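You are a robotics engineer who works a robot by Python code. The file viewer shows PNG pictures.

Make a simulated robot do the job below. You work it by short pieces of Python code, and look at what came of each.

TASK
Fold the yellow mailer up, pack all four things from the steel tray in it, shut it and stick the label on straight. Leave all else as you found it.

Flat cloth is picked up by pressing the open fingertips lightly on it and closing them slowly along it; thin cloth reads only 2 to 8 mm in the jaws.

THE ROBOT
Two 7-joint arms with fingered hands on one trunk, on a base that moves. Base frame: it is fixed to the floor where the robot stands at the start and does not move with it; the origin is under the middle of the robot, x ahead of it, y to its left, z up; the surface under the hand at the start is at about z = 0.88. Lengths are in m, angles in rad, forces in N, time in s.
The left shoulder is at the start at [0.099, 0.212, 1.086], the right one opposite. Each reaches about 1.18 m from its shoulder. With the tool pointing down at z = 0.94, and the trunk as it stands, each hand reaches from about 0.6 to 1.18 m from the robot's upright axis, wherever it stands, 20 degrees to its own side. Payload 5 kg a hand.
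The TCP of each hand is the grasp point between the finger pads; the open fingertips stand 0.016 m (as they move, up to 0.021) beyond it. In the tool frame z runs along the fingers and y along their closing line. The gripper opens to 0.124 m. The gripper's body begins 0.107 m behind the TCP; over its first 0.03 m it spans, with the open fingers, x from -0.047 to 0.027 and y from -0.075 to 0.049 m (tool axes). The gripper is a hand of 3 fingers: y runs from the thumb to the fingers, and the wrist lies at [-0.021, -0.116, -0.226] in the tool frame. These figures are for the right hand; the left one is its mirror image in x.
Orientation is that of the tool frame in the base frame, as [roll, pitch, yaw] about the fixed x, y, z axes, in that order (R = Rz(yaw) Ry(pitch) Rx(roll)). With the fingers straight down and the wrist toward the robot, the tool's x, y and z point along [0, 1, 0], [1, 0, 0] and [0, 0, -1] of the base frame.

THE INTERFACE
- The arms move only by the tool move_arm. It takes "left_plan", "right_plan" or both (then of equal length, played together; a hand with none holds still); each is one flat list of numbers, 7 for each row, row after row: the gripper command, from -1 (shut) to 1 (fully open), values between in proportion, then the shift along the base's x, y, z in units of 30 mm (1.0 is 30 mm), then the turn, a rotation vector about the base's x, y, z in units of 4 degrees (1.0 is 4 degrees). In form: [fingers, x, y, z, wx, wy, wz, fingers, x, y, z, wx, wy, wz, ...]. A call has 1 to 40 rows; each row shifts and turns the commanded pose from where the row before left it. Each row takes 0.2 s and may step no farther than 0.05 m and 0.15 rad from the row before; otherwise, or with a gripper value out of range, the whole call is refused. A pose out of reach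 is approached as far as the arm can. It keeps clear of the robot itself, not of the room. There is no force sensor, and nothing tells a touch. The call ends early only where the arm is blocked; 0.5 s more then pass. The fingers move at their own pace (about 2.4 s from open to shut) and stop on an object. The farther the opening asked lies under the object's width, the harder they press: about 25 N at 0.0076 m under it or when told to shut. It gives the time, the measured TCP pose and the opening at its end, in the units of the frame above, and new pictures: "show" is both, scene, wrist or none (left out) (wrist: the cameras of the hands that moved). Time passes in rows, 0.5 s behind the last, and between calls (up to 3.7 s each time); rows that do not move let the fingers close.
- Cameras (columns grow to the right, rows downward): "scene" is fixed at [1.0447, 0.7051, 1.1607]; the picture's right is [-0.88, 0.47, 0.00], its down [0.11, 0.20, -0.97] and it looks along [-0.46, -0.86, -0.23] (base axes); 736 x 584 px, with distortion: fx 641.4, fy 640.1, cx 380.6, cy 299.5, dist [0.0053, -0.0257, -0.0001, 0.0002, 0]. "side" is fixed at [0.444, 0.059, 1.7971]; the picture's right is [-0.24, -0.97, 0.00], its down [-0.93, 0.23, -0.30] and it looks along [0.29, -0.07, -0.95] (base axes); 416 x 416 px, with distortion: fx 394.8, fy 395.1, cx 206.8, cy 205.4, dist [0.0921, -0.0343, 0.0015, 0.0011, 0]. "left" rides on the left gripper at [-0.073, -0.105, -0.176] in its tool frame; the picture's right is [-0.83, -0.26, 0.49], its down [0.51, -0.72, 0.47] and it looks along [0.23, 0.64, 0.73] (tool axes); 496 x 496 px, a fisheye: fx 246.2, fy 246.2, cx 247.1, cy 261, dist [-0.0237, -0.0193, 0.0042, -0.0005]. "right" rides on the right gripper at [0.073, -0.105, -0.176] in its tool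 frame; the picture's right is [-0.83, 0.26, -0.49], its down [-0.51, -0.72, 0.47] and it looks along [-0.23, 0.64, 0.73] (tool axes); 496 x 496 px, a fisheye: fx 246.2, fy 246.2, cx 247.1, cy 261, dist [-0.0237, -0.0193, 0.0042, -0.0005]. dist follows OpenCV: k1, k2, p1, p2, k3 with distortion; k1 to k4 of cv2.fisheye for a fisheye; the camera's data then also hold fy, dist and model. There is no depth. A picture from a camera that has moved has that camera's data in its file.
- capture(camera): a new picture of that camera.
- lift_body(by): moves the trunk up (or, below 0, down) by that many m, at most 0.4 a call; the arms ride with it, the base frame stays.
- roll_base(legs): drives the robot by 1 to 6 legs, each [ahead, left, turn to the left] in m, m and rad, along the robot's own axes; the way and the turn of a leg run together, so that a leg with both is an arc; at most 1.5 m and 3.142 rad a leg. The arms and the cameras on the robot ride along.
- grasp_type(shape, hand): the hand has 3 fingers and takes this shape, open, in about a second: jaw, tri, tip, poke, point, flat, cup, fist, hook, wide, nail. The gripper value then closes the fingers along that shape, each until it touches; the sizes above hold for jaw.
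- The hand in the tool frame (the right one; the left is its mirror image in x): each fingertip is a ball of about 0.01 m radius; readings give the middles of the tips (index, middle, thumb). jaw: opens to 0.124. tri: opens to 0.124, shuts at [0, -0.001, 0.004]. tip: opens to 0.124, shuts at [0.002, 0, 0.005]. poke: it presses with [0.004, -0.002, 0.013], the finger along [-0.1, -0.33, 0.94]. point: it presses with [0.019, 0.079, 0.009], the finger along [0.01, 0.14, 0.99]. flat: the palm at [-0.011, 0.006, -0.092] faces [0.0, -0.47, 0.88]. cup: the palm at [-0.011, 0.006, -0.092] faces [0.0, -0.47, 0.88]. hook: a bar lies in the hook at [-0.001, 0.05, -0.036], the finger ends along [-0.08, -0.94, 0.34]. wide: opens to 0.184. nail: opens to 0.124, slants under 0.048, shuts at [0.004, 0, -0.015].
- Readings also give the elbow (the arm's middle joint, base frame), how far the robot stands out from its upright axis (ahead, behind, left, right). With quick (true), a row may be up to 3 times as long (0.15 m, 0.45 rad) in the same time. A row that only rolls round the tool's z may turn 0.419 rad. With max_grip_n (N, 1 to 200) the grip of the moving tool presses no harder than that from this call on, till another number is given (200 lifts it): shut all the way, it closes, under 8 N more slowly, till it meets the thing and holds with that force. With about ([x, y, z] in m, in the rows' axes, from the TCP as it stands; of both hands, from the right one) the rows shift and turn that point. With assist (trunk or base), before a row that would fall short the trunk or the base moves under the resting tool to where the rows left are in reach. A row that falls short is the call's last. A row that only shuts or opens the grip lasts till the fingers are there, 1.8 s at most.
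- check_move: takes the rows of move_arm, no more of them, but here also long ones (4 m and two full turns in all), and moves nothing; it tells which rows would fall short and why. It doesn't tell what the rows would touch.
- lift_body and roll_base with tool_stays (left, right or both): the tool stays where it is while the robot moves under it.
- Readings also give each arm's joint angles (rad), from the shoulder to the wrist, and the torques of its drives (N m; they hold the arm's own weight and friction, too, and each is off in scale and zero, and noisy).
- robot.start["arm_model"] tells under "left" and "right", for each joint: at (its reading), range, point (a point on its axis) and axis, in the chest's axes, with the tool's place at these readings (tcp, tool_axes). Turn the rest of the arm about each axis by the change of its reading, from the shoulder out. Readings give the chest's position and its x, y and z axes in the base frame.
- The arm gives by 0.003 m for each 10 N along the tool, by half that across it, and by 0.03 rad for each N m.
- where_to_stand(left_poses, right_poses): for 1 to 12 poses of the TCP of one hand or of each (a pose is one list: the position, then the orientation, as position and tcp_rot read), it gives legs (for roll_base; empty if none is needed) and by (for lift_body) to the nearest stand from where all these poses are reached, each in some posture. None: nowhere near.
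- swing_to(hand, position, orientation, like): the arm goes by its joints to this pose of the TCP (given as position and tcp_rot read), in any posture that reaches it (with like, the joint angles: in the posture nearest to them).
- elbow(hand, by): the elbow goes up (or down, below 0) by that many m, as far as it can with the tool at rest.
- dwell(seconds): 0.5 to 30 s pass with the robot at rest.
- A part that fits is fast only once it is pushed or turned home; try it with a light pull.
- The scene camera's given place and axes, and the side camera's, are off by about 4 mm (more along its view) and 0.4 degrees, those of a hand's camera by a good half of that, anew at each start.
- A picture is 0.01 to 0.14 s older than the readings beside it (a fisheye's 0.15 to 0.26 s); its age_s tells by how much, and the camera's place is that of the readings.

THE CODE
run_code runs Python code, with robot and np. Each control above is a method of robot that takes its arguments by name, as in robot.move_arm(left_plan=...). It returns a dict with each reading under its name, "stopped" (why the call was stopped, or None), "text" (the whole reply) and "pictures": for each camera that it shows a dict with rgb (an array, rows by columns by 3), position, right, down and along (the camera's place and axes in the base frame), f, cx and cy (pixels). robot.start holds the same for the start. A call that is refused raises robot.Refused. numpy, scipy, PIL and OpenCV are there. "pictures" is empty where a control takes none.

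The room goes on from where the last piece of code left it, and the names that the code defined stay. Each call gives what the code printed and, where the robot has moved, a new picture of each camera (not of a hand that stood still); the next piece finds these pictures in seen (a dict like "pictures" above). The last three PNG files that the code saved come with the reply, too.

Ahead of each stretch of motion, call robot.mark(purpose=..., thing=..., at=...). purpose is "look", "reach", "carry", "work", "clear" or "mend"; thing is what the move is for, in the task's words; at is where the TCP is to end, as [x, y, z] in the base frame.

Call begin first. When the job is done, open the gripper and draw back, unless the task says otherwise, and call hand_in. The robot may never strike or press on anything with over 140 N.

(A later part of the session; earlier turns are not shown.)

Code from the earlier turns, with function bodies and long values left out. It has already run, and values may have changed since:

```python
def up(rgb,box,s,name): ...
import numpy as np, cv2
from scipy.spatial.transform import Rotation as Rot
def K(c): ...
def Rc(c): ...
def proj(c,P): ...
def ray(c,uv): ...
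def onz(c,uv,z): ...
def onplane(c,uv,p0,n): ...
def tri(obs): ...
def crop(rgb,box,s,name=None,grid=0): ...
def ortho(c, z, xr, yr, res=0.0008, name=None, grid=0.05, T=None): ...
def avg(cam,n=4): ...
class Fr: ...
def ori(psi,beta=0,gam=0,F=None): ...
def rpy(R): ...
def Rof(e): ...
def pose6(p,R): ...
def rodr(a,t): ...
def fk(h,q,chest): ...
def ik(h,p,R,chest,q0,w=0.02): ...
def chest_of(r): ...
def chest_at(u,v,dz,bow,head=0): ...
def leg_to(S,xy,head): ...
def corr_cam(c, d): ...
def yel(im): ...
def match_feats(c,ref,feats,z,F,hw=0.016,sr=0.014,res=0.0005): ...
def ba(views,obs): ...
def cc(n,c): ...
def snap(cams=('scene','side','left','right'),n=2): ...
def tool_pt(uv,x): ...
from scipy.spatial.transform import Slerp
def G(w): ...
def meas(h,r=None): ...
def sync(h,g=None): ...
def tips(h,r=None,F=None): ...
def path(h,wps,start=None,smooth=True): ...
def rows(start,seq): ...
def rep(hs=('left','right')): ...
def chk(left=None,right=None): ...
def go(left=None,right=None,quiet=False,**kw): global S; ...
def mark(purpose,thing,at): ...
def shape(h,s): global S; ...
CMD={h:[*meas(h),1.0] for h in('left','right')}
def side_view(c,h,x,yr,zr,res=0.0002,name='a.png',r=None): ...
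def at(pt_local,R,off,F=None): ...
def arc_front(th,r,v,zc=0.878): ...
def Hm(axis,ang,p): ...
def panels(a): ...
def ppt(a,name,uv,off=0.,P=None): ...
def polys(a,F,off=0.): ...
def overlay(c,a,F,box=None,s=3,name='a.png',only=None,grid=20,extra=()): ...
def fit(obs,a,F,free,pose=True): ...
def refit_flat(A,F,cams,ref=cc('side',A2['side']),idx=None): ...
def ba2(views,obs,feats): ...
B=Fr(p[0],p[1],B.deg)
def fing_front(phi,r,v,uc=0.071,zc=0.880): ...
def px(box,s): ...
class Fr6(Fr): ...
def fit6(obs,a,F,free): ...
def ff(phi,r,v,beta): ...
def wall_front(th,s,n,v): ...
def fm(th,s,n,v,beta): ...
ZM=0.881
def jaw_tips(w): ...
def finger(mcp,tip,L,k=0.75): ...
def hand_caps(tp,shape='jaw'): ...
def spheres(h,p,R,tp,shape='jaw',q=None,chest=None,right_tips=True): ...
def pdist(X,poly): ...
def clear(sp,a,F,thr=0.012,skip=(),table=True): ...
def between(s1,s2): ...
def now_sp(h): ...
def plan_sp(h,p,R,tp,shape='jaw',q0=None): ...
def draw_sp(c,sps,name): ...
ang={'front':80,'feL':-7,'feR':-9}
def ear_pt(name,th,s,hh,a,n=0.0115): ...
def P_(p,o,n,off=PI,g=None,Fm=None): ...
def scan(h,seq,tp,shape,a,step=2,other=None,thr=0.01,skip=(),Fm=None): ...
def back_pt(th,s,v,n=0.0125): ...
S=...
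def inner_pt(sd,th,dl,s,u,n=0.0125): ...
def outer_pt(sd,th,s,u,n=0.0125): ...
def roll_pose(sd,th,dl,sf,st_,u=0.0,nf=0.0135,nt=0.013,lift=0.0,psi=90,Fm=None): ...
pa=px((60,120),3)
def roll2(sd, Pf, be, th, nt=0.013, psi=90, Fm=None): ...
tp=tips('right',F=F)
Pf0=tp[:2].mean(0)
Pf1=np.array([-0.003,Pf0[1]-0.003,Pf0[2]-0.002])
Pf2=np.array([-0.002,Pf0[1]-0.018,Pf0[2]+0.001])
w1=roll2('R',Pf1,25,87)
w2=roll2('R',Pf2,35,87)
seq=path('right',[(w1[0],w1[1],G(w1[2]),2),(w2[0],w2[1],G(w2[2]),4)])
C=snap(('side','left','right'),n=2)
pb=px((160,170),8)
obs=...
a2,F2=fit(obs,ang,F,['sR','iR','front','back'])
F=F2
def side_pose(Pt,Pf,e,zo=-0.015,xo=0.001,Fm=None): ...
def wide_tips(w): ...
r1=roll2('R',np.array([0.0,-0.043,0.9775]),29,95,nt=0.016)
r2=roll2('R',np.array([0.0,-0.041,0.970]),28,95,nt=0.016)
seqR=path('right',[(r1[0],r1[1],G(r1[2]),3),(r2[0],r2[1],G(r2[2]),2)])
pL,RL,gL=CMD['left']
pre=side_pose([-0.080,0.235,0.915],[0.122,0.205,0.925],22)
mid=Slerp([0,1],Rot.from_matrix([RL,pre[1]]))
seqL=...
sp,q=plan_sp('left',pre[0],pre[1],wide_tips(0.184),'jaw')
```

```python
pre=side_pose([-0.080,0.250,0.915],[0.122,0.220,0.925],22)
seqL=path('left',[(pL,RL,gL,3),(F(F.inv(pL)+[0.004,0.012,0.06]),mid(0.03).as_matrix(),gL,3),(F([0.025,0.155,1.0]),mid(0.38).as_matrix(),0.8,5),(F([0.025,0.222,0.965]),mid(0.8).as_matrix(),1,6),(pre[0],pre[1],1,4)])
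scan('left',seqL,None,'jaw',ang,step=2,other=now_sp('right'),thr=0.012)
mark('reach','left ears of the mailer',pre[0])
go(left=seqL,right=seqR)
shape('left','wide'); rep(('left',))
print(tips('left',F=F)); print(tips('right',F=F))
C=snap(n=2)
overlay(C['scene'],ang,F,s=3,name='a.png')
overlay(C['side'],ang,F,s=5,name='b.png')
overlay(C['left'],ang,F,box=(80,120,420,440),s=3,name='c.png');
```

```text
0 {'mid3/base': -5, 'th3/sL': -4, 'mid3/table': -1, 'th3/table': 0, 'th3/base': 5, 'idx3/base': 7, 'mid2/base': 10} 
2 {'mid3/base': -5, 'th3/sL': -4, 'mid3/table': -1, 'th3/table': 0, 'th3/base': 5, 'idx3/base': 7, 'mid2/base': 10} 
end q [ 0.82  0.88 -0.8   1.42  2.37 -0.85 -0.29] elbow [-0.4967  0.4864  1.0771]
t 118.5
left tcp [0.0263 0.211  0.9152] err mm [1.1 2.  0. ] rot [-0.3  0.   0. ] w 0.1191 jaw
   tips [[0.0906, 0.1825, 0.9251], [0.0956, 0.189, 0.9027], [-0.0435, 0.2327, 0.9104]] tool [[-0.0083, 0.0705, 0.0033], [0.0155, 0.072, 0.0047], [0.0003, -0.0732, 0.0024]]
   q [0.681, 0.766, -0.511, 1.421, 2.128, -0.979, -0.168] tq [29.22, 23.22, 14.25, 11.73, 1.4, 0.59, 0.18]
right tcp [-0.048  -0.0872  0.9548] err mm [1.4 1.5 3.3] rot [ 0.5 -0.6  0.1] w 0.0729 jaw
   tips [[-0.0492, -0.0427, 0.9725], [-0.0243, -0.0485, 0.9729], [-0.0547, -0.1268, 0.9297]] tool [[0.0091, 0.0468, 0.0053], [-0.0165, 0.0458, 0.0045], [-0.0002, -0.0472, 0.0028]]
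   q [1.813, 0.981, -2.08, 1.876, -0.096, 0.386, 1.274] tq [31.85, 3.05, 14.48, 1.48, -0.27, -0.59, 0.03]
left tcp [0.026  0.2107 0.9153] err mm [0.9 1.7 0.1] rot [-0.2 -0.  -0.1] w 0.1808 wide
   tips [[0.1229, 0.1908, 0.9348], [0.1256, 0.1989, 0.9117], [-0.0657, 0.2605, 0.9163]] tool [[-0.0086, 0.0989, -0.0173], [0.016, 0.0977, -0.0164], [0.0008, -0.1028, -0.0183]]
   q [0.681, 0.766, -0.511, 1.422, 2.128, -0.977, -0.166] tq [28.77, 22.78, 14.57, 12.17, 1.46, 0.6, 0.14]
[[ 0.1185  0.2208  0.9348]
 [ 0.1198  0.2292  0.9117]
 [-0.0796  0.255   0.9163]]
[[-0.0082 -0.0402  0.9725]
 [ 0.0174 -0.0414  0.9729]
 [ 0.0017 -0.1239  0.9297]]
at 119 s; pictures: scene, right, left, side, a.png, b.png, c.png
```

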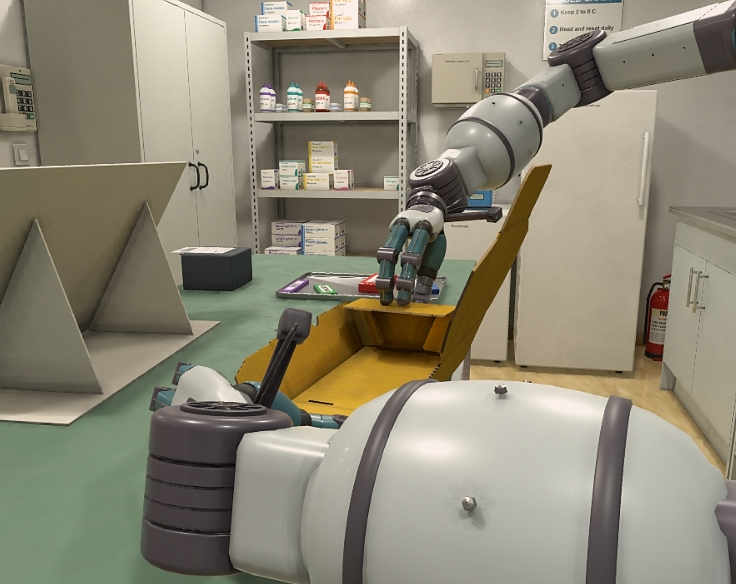

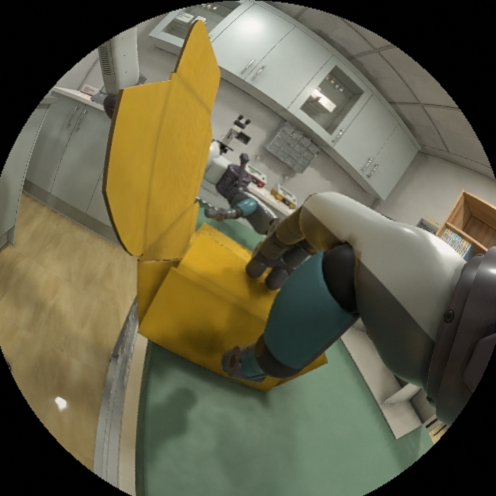

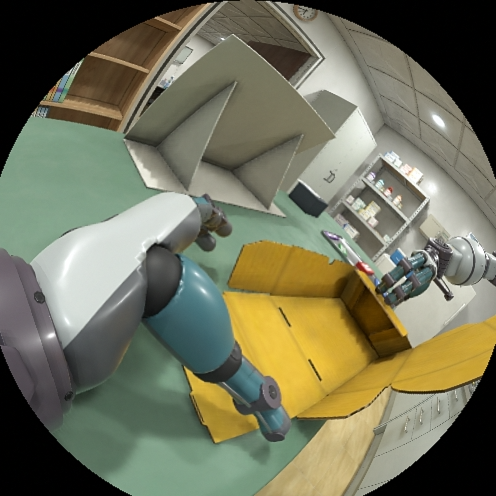

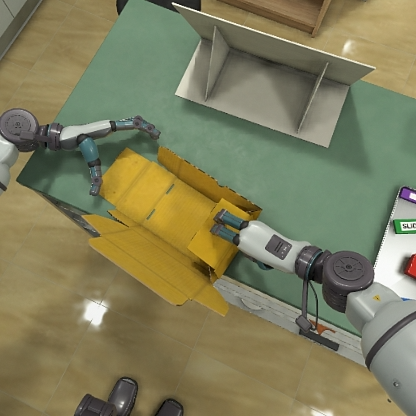

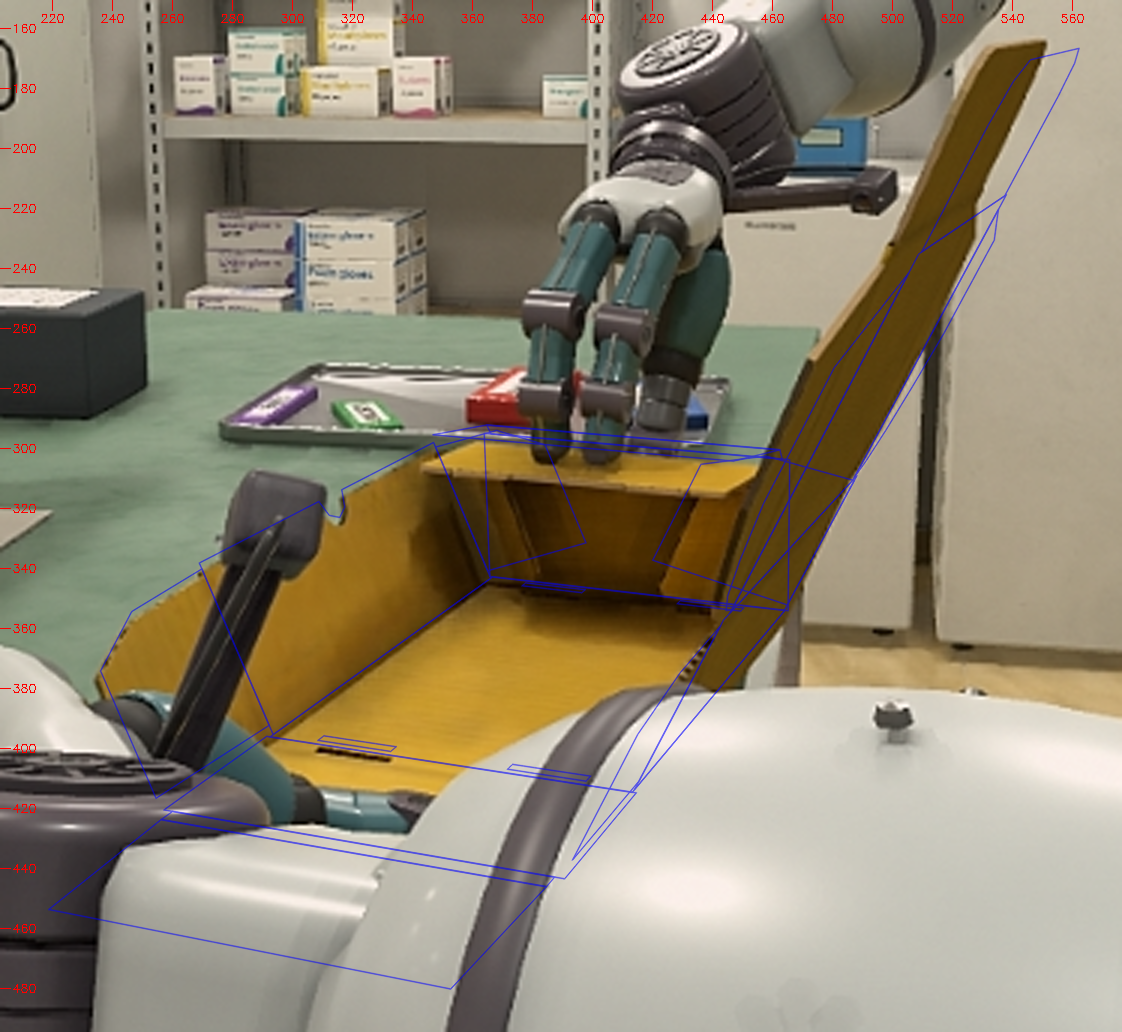

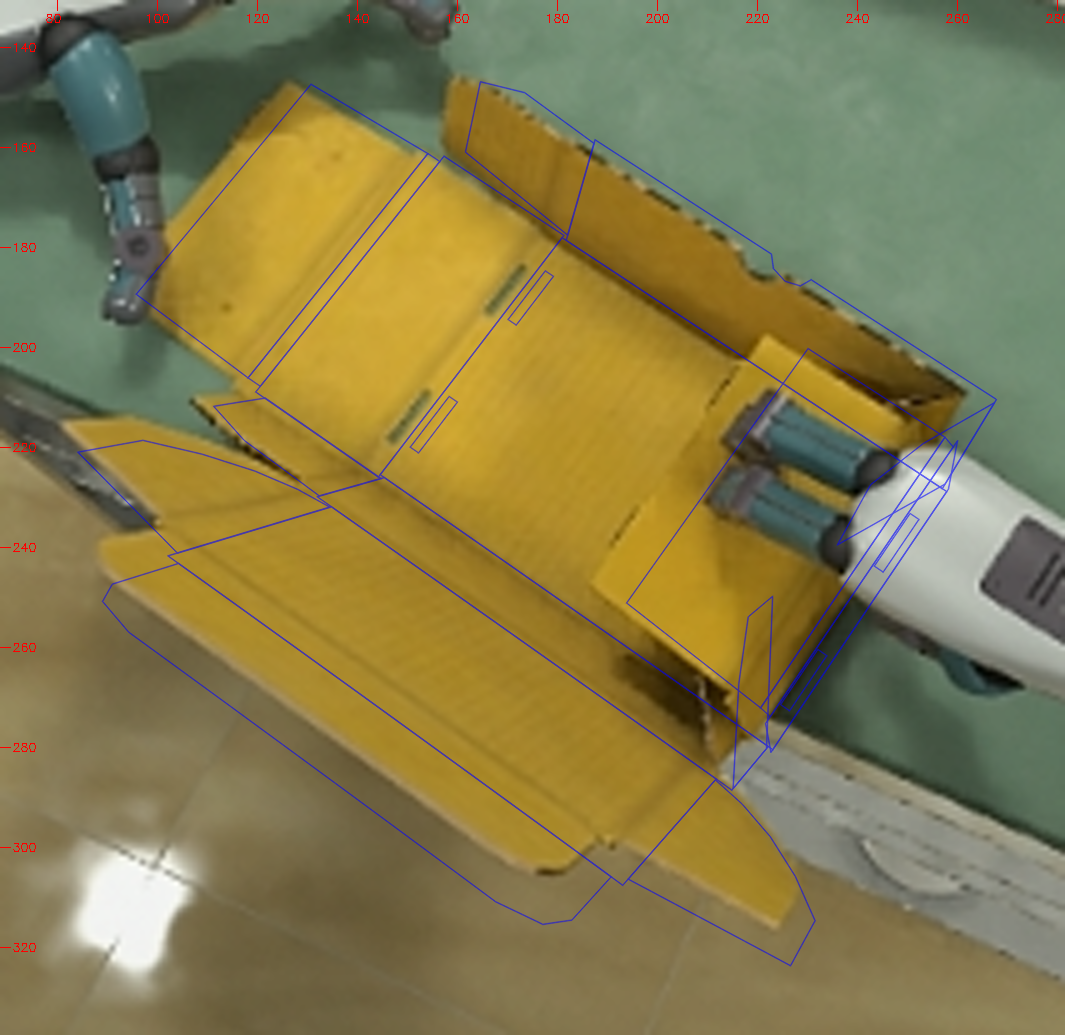

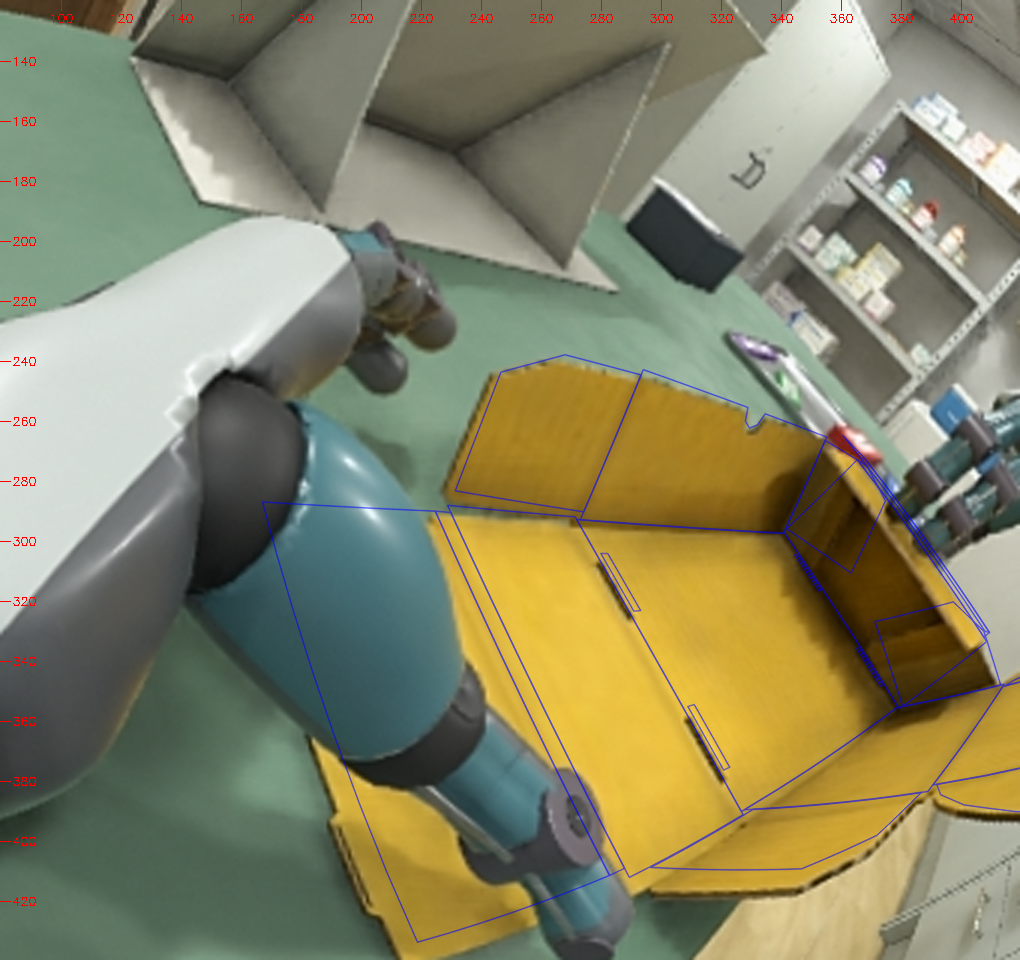

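```python
def obox(c,a,Fm):
    uv=np.concatenate([proj(c,p) for k,p in polys(a,Fm).items()]); uv=uv[(uv>-50).all(1)&(uv<900).all(1)]
    return (max(0,int(uv[:,0].min())-15),max(0,int(uv[:,1].min())-15))
pb=px(obox(C['side'],ang,F),5); ps=px(obox(C['scene'],ang,F),3); pc=px((80,120),3)
obs=[(C['side'],'iL',(0.0685,0.267),pb(289,81)),(C['side'],'base',(0.0395,0.1075),pb(505,290)),(C['side'],'base',(-0.0395,0.1075),pb(409,416)),
(C['side'],'front',(0.147,-0.111),pb(966,393)),(C['side'],'front',(0.1365,0),pb(762,281)),(C['side'],'feL',(0.128,0.181),pb(453,75)),(C['side'],'iR',(-0.0695,-0.267),pb(592,581)),(C['side'],'iR',(0.0685,-0.267),pb(766,334)),
(C['side'],'back',(-0.1495,-0.111),pb(708,772)),(C['side'],'beL',(-0.130,0.181),pb(191,400)),(C['side'],'dR',(-0.263,-0.167),pb(779,926)),(C['side'],'dL',(-0.263,0.167),pb(63,424)),
(C['scene'],'base',(0.0395,0.1075),ps(353,754)),(C['scene'],'iR',(0.0685,-0.267),ps(422,466)),(C['scene'],'iR',(-0.0695,-0.267),ps(725,495)),(C['scene'],'feL',(0.128,0.181),ps(95,684)),(C['scene'],'front',(0.1365,0),ps(338,524)),(C['scene'],'dL',(-0.263,0.167),ps(810,362)),
(C['left'],'base',(0.0395,0.1075),pc(616,591)),(C['left'],'base',(-0.0395,0.1075),pc(705,749)),(C['left'],'feL',(0.078,0.181),pc(445,495)),(C['left'],'iL',(-0.0695,0.267),pc(404,962))]
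a2,F2=fit(obs,ang,F,['sR','iR','front','back','feL','beL','lid'])
print(tips('right',F=F2))
overlay(C['side'],a2,F2,s=5,name='b.png');overlay(C['left'],a2,F2,box=(160,200,440,460),s=4,name='c.png');
```

```text
res [ 0.2  0.   1.2  0.6  1.1  0.9  1.5  0.   0.1 -1.   1.   0.6 -1.   1.3 -0.   0.4  1.5  1.1  0.6  0.3  0.9  1.5  0.8  0.5  0.5 -0.4 -0.6  0.   0.6 -0.2  0.5
 -1.5 -0.1 -0.6  0.2 -1.5 -1.6 -0.8 -1.1 -0.1 -1.7  0.4 -2.7  1.8]
{'sR': np.float64(101.8), 'iR': np.float64(76.0), 'front': np.float64(66.8), 'back': np.float64(67.2), 'feL': np.float64(-7.1), 'beL': np.float64(-1.1), 'lid': np.float64(1.6)} pose in B [-0.0352  0.0046  0.    ] -10.12
[[-0.0054 -0.0491  0.9725]
 [ 0.0202 -0.0505  0.9729]
 [ 0.0039 -0.1328  0.9297]]
at 119 s; pictures: b.png, c.png
```

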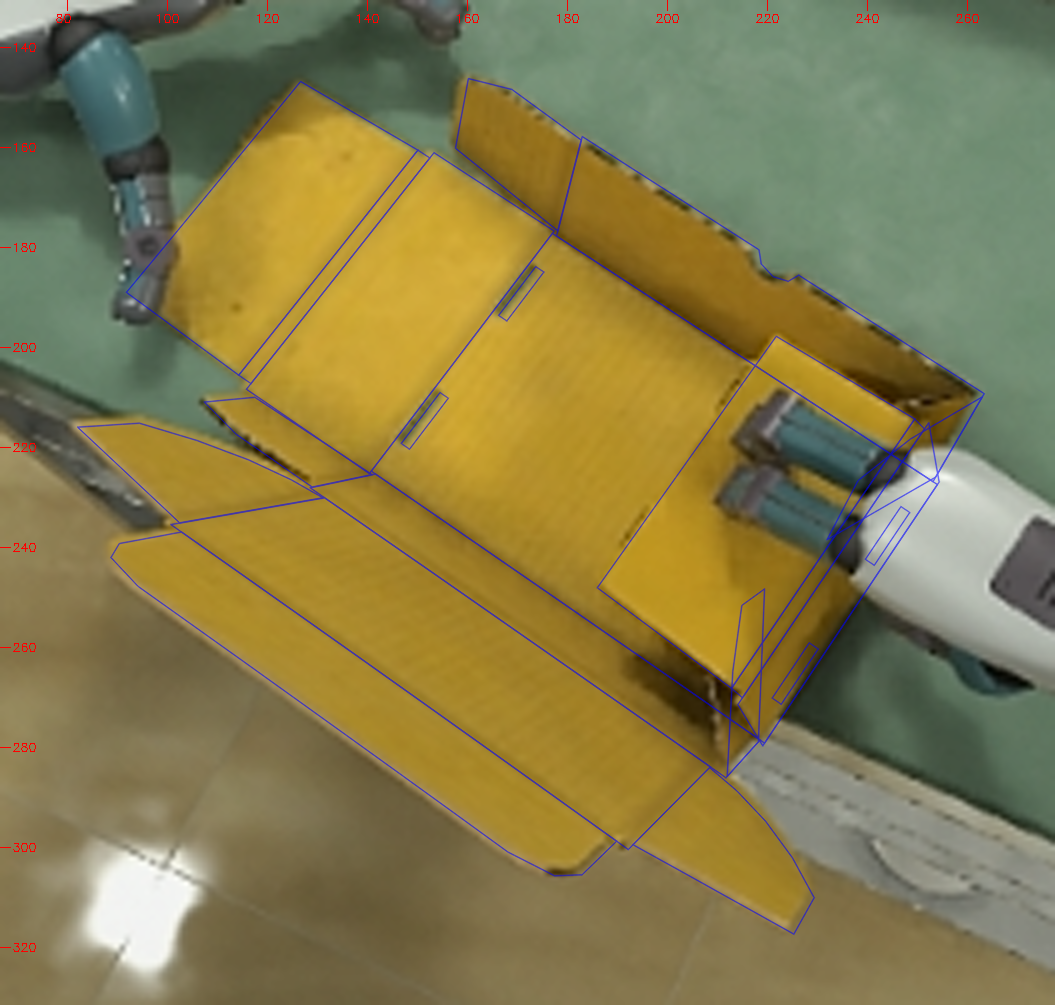

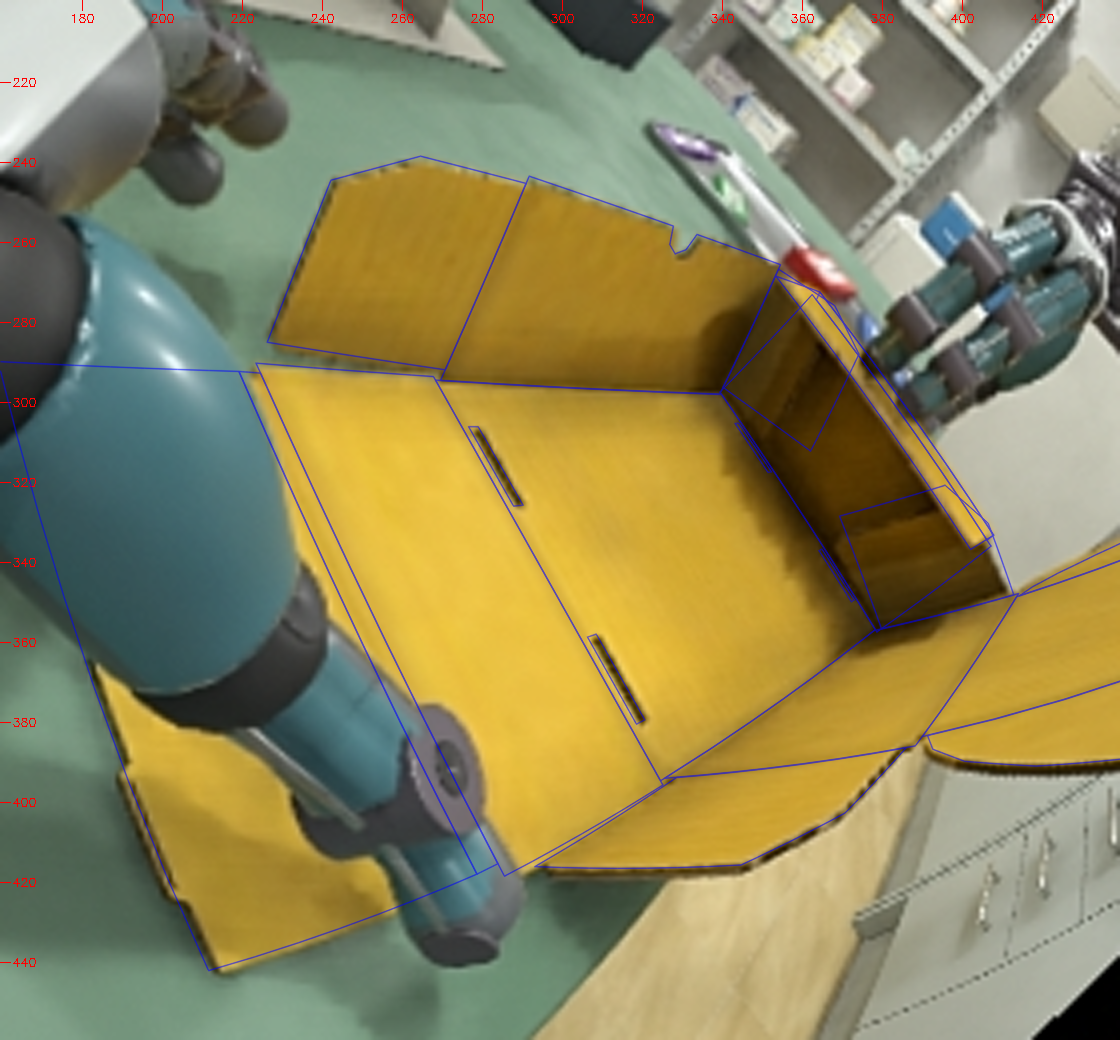

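```python
F=F2; ang.update(a2); ang.update(beR=125,feR=120)
def ears_pose(ph,s,hb=0.027,hf=0.032,e=22,zo=-0.017,n=0.0115,phf=None,a=None):
    a=a or ang; phf=ph if phf is None else phf
    Pt=ear_pt('beL',ph,s,hb,a,n); P0=ear_pt('feL',phf,s,hf,a,0); nv=ear_pt('feL',phf,s,hf,a,1.0)-P0
    sep=0.0123*np.array([0,np.sin(np.radians(e)),-np.cos(np.radians(e))])
    Pf=P0+nv*(n+abs(sep@nv))
    return side_pose(Pt,Pf,e,zo=zo)+(Pt,Pf)
GW=lambda w: float(np.clip(2*w/0.184-1,-1,1))
for ph in(8,25,45,75,105,130,143):
    r=ears_pose(ph,0.05); print(ph,r[2].round(4),r[3].round(4),r[4].round(4))
A_=side_pose([-0.076,0.205,0.907],[0.122,0.168,0.913],22,zo=-0.017)
c8=ears_pose(10,0.052)
B_=side_pose([-0.101,0.197,0.906],c8[4]+[0.002,0,0],22,zo=-0.017)
C_=side_pose([c8[4][0]-0.2005,0.166,0.906],c8[4],22,zo=-0.017)
e1=ears_pose(22,0.051); e2=ears_pose(45,0.05)
wps=[(A_[0],A_[1],1,4),(B_[0],B_[1],1,2),(C_[0],C_[1],1,2),(e1[0],e1[1],GW(e1[2]),3),(e2[0],e2[1],GW(e2[2]),3)]
seqL=path('left',wps)
r2=roll2('R',np.array([0.002,-0.050,0.9665]),28,101,nt=0.0135); print(r2[2:])
seqR=path('right',[(r2[0],r2[1],G(r2[2]),3)])
chk(left=seqL,right=seqR)
q=S['left_joint angles']
for i,s in enumerate(seqL):
    sp,q=plan_sp('left',s[0],s[1],wide_tips((s[2]+1)*0.092-0.003),'jaw',q); print(i,clear(sp,ang,F,thr=0.008))
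print(q.round(2))
```

```text
8 0.1629 [-0.0885  0.1621  0.9042] [0.0953 0.1628 0.9067]
25 0.1354 [-0.0746  0.1612  0.91  ] [0.0818 0.1637 0.9125]
45 0.1043 [-0.0593  0.1545  0.9164] [0.0658 0.159  0.9193]
75 0.0682 [-0.0427  0.135   0.9234] [0.0463 0.1405 0.9277]
105 0.0551 [-0.0372  0.1092  0.9257] [0.0387 0.1123 0.931 ]
130 0.0657 [-0.0423  0.0877  0.9236] [0.0443 0.0882 0.9286]
143 0.0773 [-0.0482  0.078   0.9211] [0.0499 0.0785 0.9262]
(np.float64(0.054086844680563344), array([ 0.002 , -0.1176,  0.9305]))
check: every row is in reach
left fingertips at the last pose, as now bent (base frame): [[0.86, 0.052, 0.929], [0.866, 0.057, 0.906], [0.726, 0.201, 0.916]]
right fingertips at the last pose, as now bent (base frame): [[0.638, 0.001, 0.97], [0.654, -0.017, 0.97], [0.582, -0.061, 0.928]]
0 {}
1 {}
2 {}
3 {}
4 {'idx2/feL': -2, 'idx3/feL': -2}
5 {'idx3/feL': -11, 'idx2/feL': -10, 'mid3/feL': -2, 'mid2/feL': 3}
6 {'idx3/feL': -9, 'idx2/feL': -7, 'mid3/feL': -4, 'mid2/feL': 1, 'th3/beL': 6}
7 {'idx3/feL': -9, 'mid3/feL': -6, 'idx2/feL': -6, 'mid2/feL': -1, 'th2/beL': 1, 'th3/beL': 3}
8 {'mid3/feL': -10, 'th3/beL': -6, 'idx2/feL': -5, 'idx3/feL': -4, 'th2/beL': -4, 'mid2/feL': -2}
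9 {'mid3/feL': -11, 'th3/beL': -11, 'idx2/feL': -6, 'idx3/feL': -5, 'th2/beL': -4, 'mid2/feL': -3, 'mid3/sL': 8}
10 {'mid3/feL': -9, 'mid2/feL': -6, 'idx2/feL': -4, 'idx3/feL': -3, 'th3/beL': -1, 'th2/beL': 1, 'mid3/sL': 7}
11 {'mid2/feL': -9, 'mid3/feL': -8, 'idx2/feL': 0, 'idx3/feL': 1, 'th2/beL': 5, 'th3/beL': 6}
12 {'mid2/feL': -5, 'mid3/feL': -4, 'idx2/feL': 4, 'idx3/feL': 5}
13 {'mid2/feL': -1, 'mid3/feL': 0}
[ 0.56  0.82 -0.57  1.7   1.97 -0.6   0.08]
at 119 s; pictures: scene, side
```

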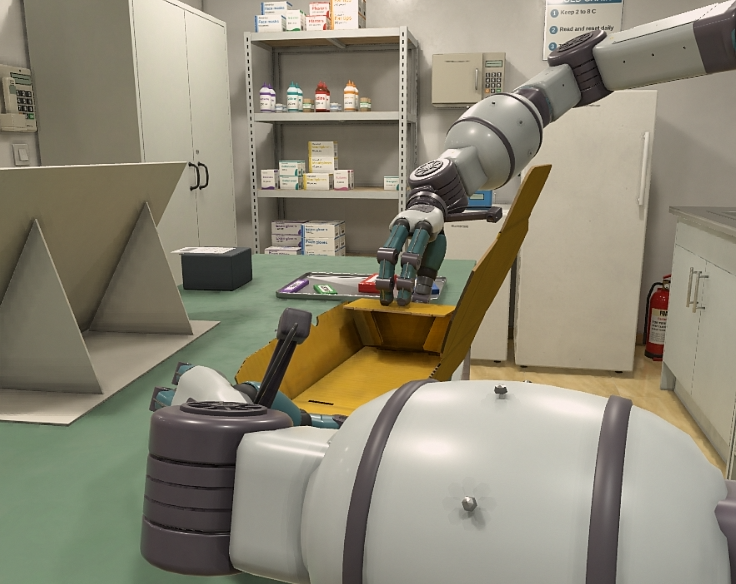

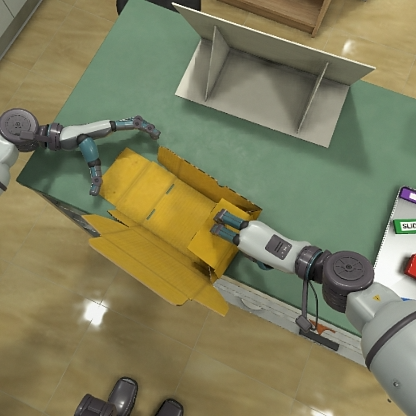

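```python
wps=[(A_[0],A_[1],1,3),(B_[0],B_[1],1,2),(C_[0],C_[1],1,2),(e1[0],e1[1],GW(e1[2]),4),(e2[0],e2[1],GW(e2[2]),3)]
seqL=path('left',wps)
mark('work','left ears of the mailer',e2[0])
go(left=seqL,right=seqR)
print(tips('left',F=F)); print(tips('right',F=F))
ang.update(feL=45,beL=45)
C=snap(n=2)
overlay(C['side'],ang,F,s=5,name='b.png')
overlay(C['left'],ang,F,box=(120,160,440,460),s=3,name='c.png');
```

```text
t 122.9
left tcp [-0.0077  0.1431  0.9133] err mm [-1.1  0.7  0.8] rot [ 0.1  0.1 -0.3] w 0.1469 wide
   tips [[0.0779, 0.1373, 0.9264], [0.0548, 0.135, 0.8974], [-0.0829, 0.1552, 0.9125]] tool [[-0.0079, 0.0858, -0.0103], [0.0164, 0.0626, 0.0056], [-0.0004, -0.0762, -0.0014]]
   q [0.557, 0.822, -0.567, 1.7, 1.97, -0.606, 0.084] tq [24.91, 22.42, 15.58, 12.97, 1.01, 1.02, 0.04]
right tcp [-0.0472 -0.0809  0.9576] err mm [ 1.1 -0.5  5.1] rot [ 0.4 -0.6  0.2] w 0.0541 jaw
   tips [[-0.0486, -0.0454, 0.9712], [-0.0268, -0.0495, 0.9707], [-0.0527, -0.1126, 0.9374]] tool [[0.0074, 0.037, 0.0045], [-0.0148, 0.0364, 0.005], [0.0001, -0.0379, 0.0024]]
   q [1.822, 0.965, -2.086, 1.874, -0.098, 0.382, 1.285] tq [33.38, 1.02, 15.51, 3.17, -0.12, -0.78, 0.03]
[[ 0.088   0.1505  0.9264]
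 [ 0.0657  0.1441  0.8974]
 [-0.0734  0.1399  0.9125]]
[[-0.0044 -0.0516  0.9712]
 [ 0.0178 -0.0518  0.9707]
 [ 0.0034 -0.1184  0.9374]]
at 124 s; pictures: scene, right, left, side, b.png, c.png
```

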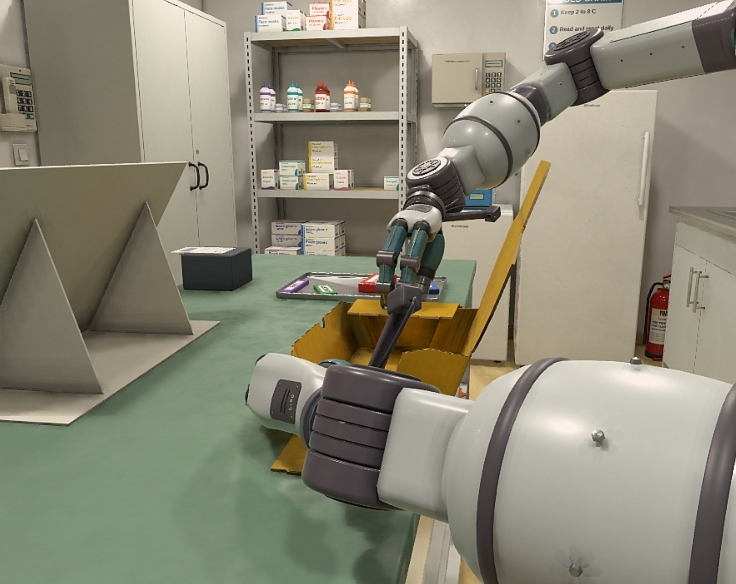

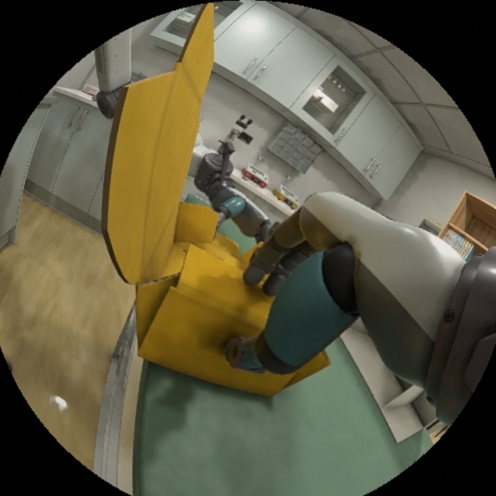

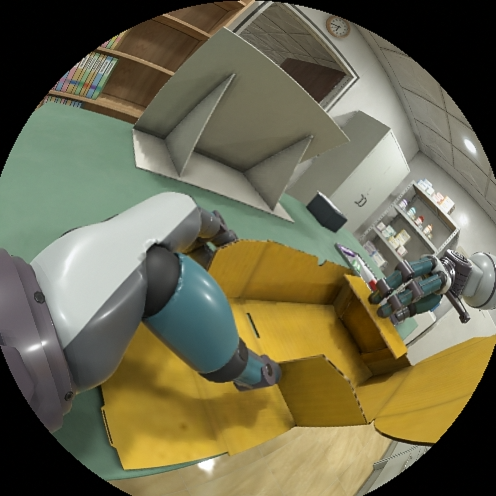

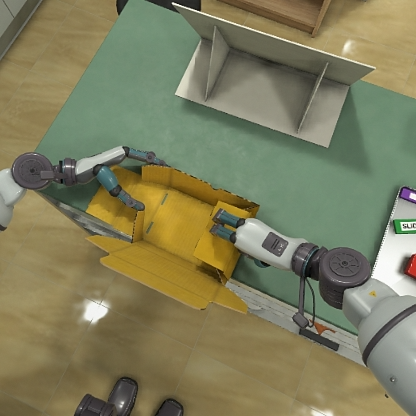

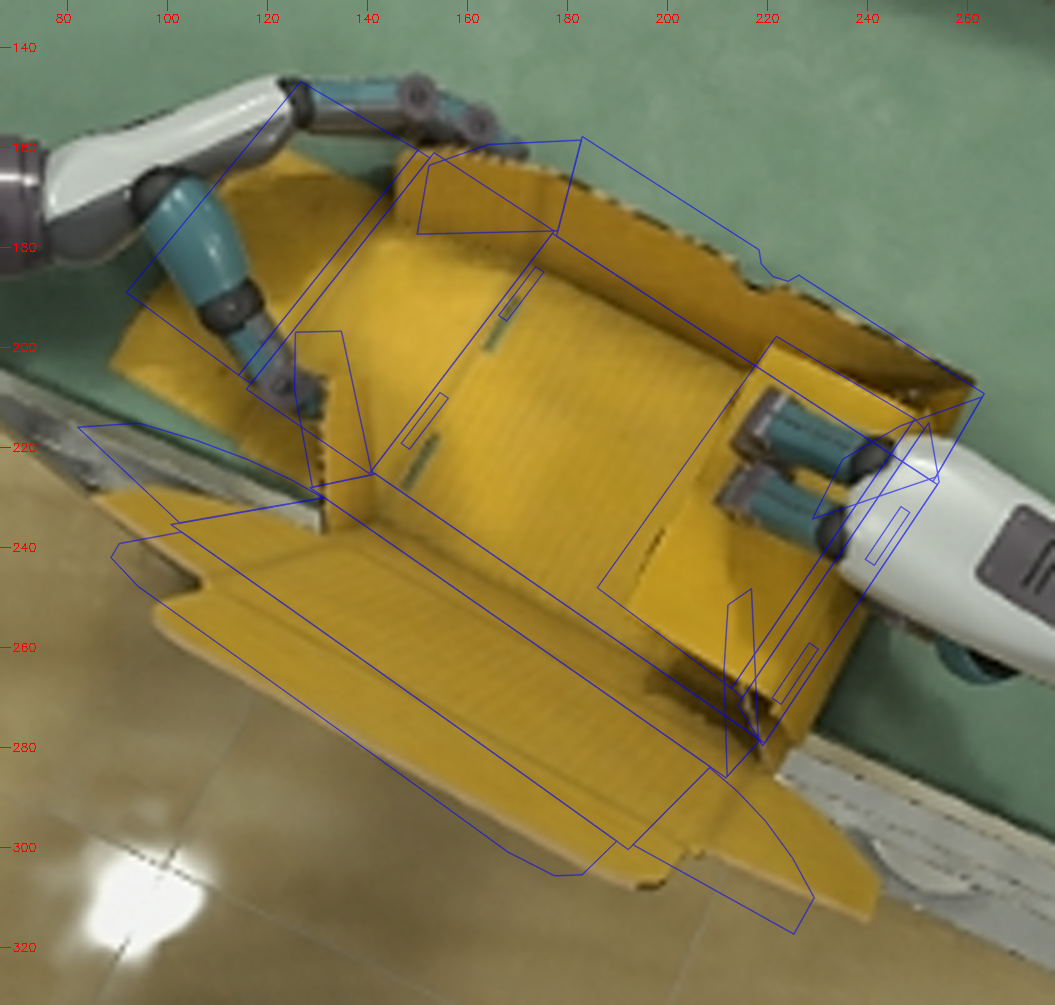

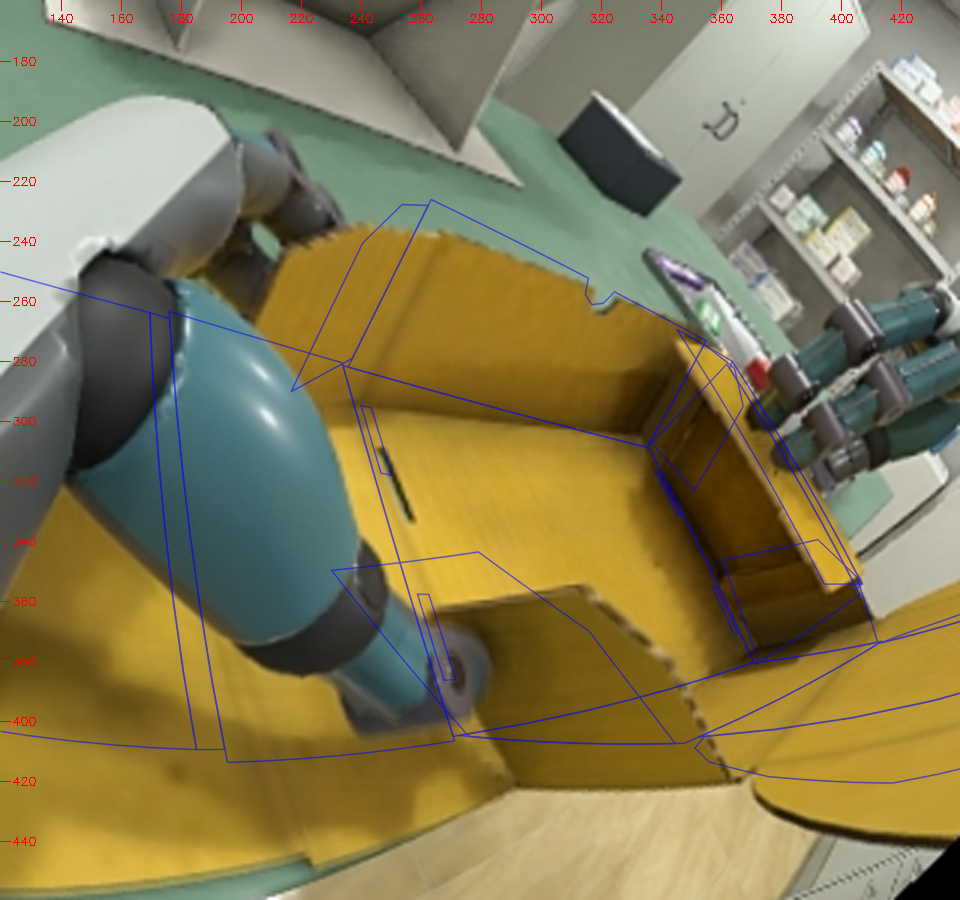

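```python
pb=px(obox(C['side'],ang,F),5); pc=px((120,160),3)
obs=[(C['side'],'iL',(-0.0695,0.267),pb(109,363)),(C['side'],'base',(0.0395,0.1075),pb(502,325)),(C['side'],'base',(-0.0395,0.1075),pb(421,461)),
(C['side'],'front',(0.147,-0.111),pb(976,380)),(C['side'],'front',(0.1365,0),pb(763,293)),(C['side'],'feL',(0.128,0.181),pb(396,152)),(C['side'],'iR',(-0.0695,-0.267),pb(631,590)),(C['side'],'iR',(0.0685,-0.267),pb(772,343)),
(C['side'],'back',(-0.1495,0.111),pb(327,532)),(C['side'],'dR',(-0.263,-0.167),pb(871,920)),(C['side'],'dL',(-0.263,0.167),pb(88,494)),(C['side'],'beL',(-0.130,0.181),pb(325,378)),
(C['left'],'base',(0.0395,0.1075),pc(397,484)),(C['left'],'beL',(-0.130,0.181),pc(584,585)),(C['left'],'front',(0.1365,0),pc(600,312)),(C['left'],'back',(-0.1495,0.111),pc(738,782)),(C['left'],'base',(-0.074,0.1135),pc(515,785))]
a2,F2=fit6(obs,ang,F,['sR','iR','front','back','feL','beL','lid'])
print(tips('right',F=F2),tips('left',F=F2))
for p in((-0.074,0.1135),(-0.074,-0.1135),(-0.0695,0.267)): print(p,B.inv(F2([*p,ZM])))
overlay(C['side'],a2,F2,s=5,name='b.png');overlay(C['left'],a2,F2,box=(120,160,440,460),s=3,name='c.png');
print(S['text'])
```

```text
res [-0.2  1.2  0.7  0.5  0.5  0.7  0.2  0.3 -1.9 -1.1  1.1  0.5 -1.4  3.3  0.6 -1.9 -1.5  1.7 -0.5 -0.2 -0.1 -0.1  0.4  0.2 -0.5 -0.3  0.   0.2 -0.5  0.7  1.4
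 -1.1 -1.8 -1.6]
{'sR': np.float64(100.9), 'iR': np.float64(68.8), 'front': np.float64(70.8), 'back': np.float64(67.7), 'feL': np.float64(12.9), 'beL': np.float64(60.5), 'lid': np.float64(2.7)} pose in B [-0.0426 -0.002   0.8827] -3.72 roll,pitch [-1.0088  0.7575]
[[-0.0043 -0.0453  0.9687]
 [ 0.0177 -0.048   0.9684]
 [-0.0036 -0.112   0.9338]] [[ 0.1107  0.146   0.9287]
 [ 0.0881  0.1427  0.8994]
 [-0.0508  0.1537  0.9129]]
(-0.074, 0.1135) [-0.1091  0.1161  0.8817]
(-0.074, -0.1135) [-0.1238 -0.1104  0.8857]
(-0.0695, 0.267) [-0.0947  0.2689  0.8789]
time_s: 122.9
left_position: [0.7827, 0.1154, 0.9133]
left_tcp_rot: [3.083, 1.186, 0.698]
left_grip_width: 0.1469
left_shape: wide
left_fingertips: [[-0.0079, 0.0858, -0.0103], [0.0164, 0.0626, 0.0056], [-0.0004, -0.0762, -0.0014]]
left_joint angles: [0.557, 0.822, -0.567, 1.7, 1.97, -0.606, 0.084]
left_joint torques: [24.91, 22.42, 15.58, 12.97, 1.01, 1.02, 0.04]
left_elbow: [0.6508, 0.7345, 1.024]
right_position: [0.6121, -0.035, 0.9576]
right_tcp_rot: [2.645, 0.009, 2.294]
right_grip_width: 0.0541
right_shape: jaw
right_fingertips: [[0.0074, 0.037, 0.0045], [-0.0148, 0.0364, 0.005], [0.0001, -0.0379, 0.0024]]
right_joint angles: [1.822, 0.965, -2.086, 1.874, -0.098, 0.382, 1.285]
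right_joint torques: [33.38, 1.02, 15.51, 3.17, -0.12, -0.78, 0.03]
right_elbow: [0.0921, -0.2659, 1.3148]
left joints allow a turn about the tool's z of: [2.793, -3.142]
right joints allow a turn about the tool's z of: [3.142, -6.283]
trunk travel left (down, up): [-0.524, 0.039]
robot x, y, heading: [0.1885, 0.3987, -0.661]
stands out: [0.747, 0.26, 0.645, 0.681]
chest position: [0.1997, 0.3908, 1.3457]
chest axes: [[0.7617, -0.5906, -0.2664], [0.6128, 0.7902, 0.0002], [0.2104, -0.1635, 0.9639]]
at 124 s; pictures: b.png, c.png
```

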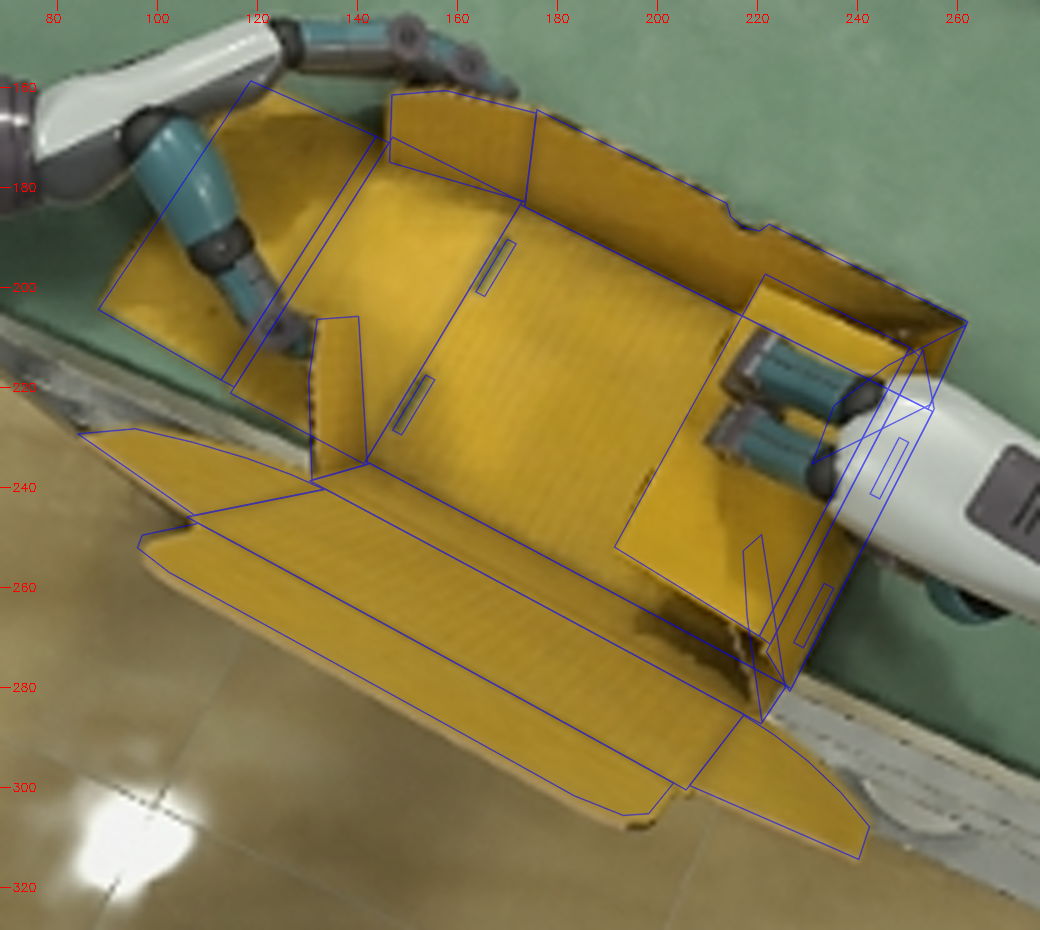

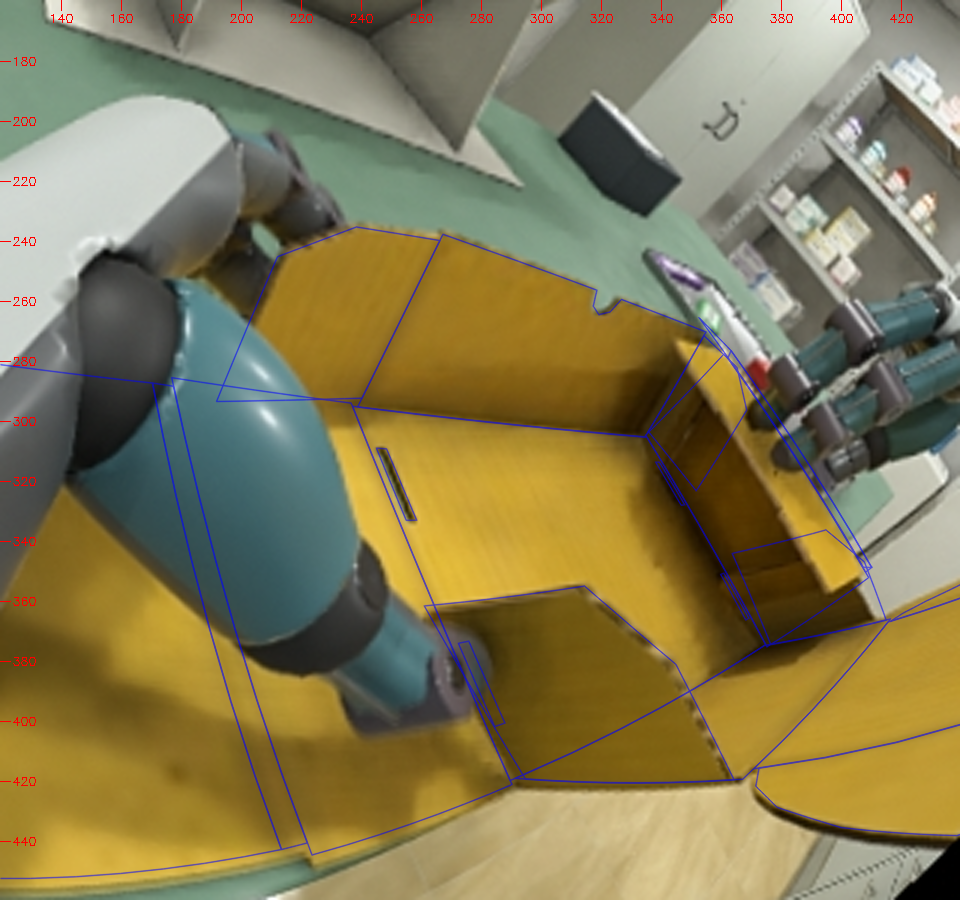

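```python
r=robot.capture(camera='side'); print(r['text'][:1500])
```

```text
taken
at 124 s; pictures: none, as the robot has not moved
```

```python
F=F2.flat(); ang.update(a2); ang.update(sR=101,iR=76)
print(tips('left',F=F), F.inv(CMD['left'][0]))
q=S['left_joint angles']
for pb_,pf_ in((62,20),(72,42),(90,72),(110,105),(130,130),(143,143)):
    r=ears_pose(pb_,0.046,hb=0.028,hf=0.033,zo=0.004,phf=pf_)
    aa={**ang,'beL':pb_,'feL':pf_}
    sp,q=plan_sp('left',r[0],r[1],jaw_tips(r[2]),'jaw',q)
    print(pb_,pf_,round(r[2],4),F.inv(r[0]).round(4),r[3].round(4),r[4].round(4),clear(sp,aa,F,thr=0.015),between(sp,now_sp('right')))
print(q.round(2))
```

```text
[[ 0.1112  0.1468  0.9264]
 [ 0.0883  0.143   0.8974]
 [-0.0504  0.1543  0.9125]] [0.0266 0.1464 0.9125]
62 20 0.1171 [0.0161 0.1546 0.9187] [-0.052   0.1427  0.9203] [0.0848 0.1599 0.9122] {'th3/beL': -1, 'idx3/feL': 1, 'mid3/sL': 7, 'idx2/feL': 8, 'mid3/feL': 10} ('th3', 'idx3', 178)
72 42 0.0963 [0.0098 0.1498 0.9226] [-0.0474  0.1362  0.9221] [0.068  0.1568 0.918 ] {'th3/beL': 0, 'idx3/feL': 1, 'mid3/feL': 12, 'mid3/sL': 12} ('th3', 'idx3', 170)
90 72 0.0715 [0.0026 0.1352 0.927 ] [-0.042   0.1225  0.9243] [0.0485 0.1414 0.9248] {'th3/beL': 0, 'idx3/feL': 1, 'mid3/feL': 11} ('th3', 'idx3', 156)
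110 105 0.0597 [-0.0013  0.1131  0.9288] [-0.041   0.1061  0.9248] [0.0393 0.1136 0.9281] {'idx3/feL': 0, 'th3/beL': 0, 'mid3/feL': 7, 'idx2/feL': 13} ('idx3', 'mid2', 139)
130 130 0.0682 [-0.0007  0.094   0.9272] [-0.0452  0.0902  0.9231] [0.044  0.0911 0.9264] {'th3/beL': 0, 'idx3/feL': 1, 'mid3/feL': 2, 'mid2/feL': 5, 'idx2/feL': 6, 'th2/beL': 12} ('idx3', 'mid3', 119)
143 143 0.0795 [-0.0004  0.0846  0.925 ] [-0.0505  0.0812  0.9209] [0.0499 0.0813 0.9244] {'mid3/feL': -1, 'mid2/feL': 0, 'th3/beL': 0, 'idx3/feL': 1, 'idx2/feL': 3, 'th2/beL': 9, 'mid2/front': 10, 'mid3/front': 11} ('idx3', 'mid3', 112)
[ 0.46  0.77 -0.54  1.87  1.59 -0.48  0.42]
at 124 s; pictures: none, as the robot has not moved
```

```python
r=ears_pose(74,0.046,hb=0.028,hf=0.033,zo=0.004,phf=46)
seqL=path('left',[(r[0],r[1],GW(r[2]),4)])
mark('work','left ears of the mailer',r[0])
go(left=seqL,max_grip_n=25)
print(r[2]); print(tips('left',F=F))
ang.update(feL=46,beL=74)
C=snap(('side','left'),n=2)
overlay(C['side'],ang,F,box=(70,130,280,330),s=5,name='b.png')
overlay(C['left'],ang,F,box=(120,160,440,460),s=3,name='c.png');
```

```text
t 125.5
left tcp [-0.0246  0.1465  0.9222] err mm [-0.3  1.  -1. ] rot [ 0.1 -0.1  0.1] w 0.0695 wide
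   tips [[0.0202, 0.1429, 0.9254], [0.0258, 0.1531, 0.9047], [-0.0566, 0.1382, 0.9227]] tool [[-0.0076, 0.0439, 0.0066], [0.015, 0.0513, 0.0058], [-0.0013, -0.0328, 0.0042]]
   q [0.557, 1.0, -0.749, 1.918, 1.353, -0.206, 0.888] tq [23.27, 21.95, 16.56, 12.88, 0.18, 1.8, -0.03]
0.09265233445660678
[[ 0.0533  0.1486  0.9254]
 [ 0.0582  0.1592  0.9047]
 [-0.0231  0.139   0.9227]]
at 126 s; pictures: scene, left, side, b.png, c.png
```

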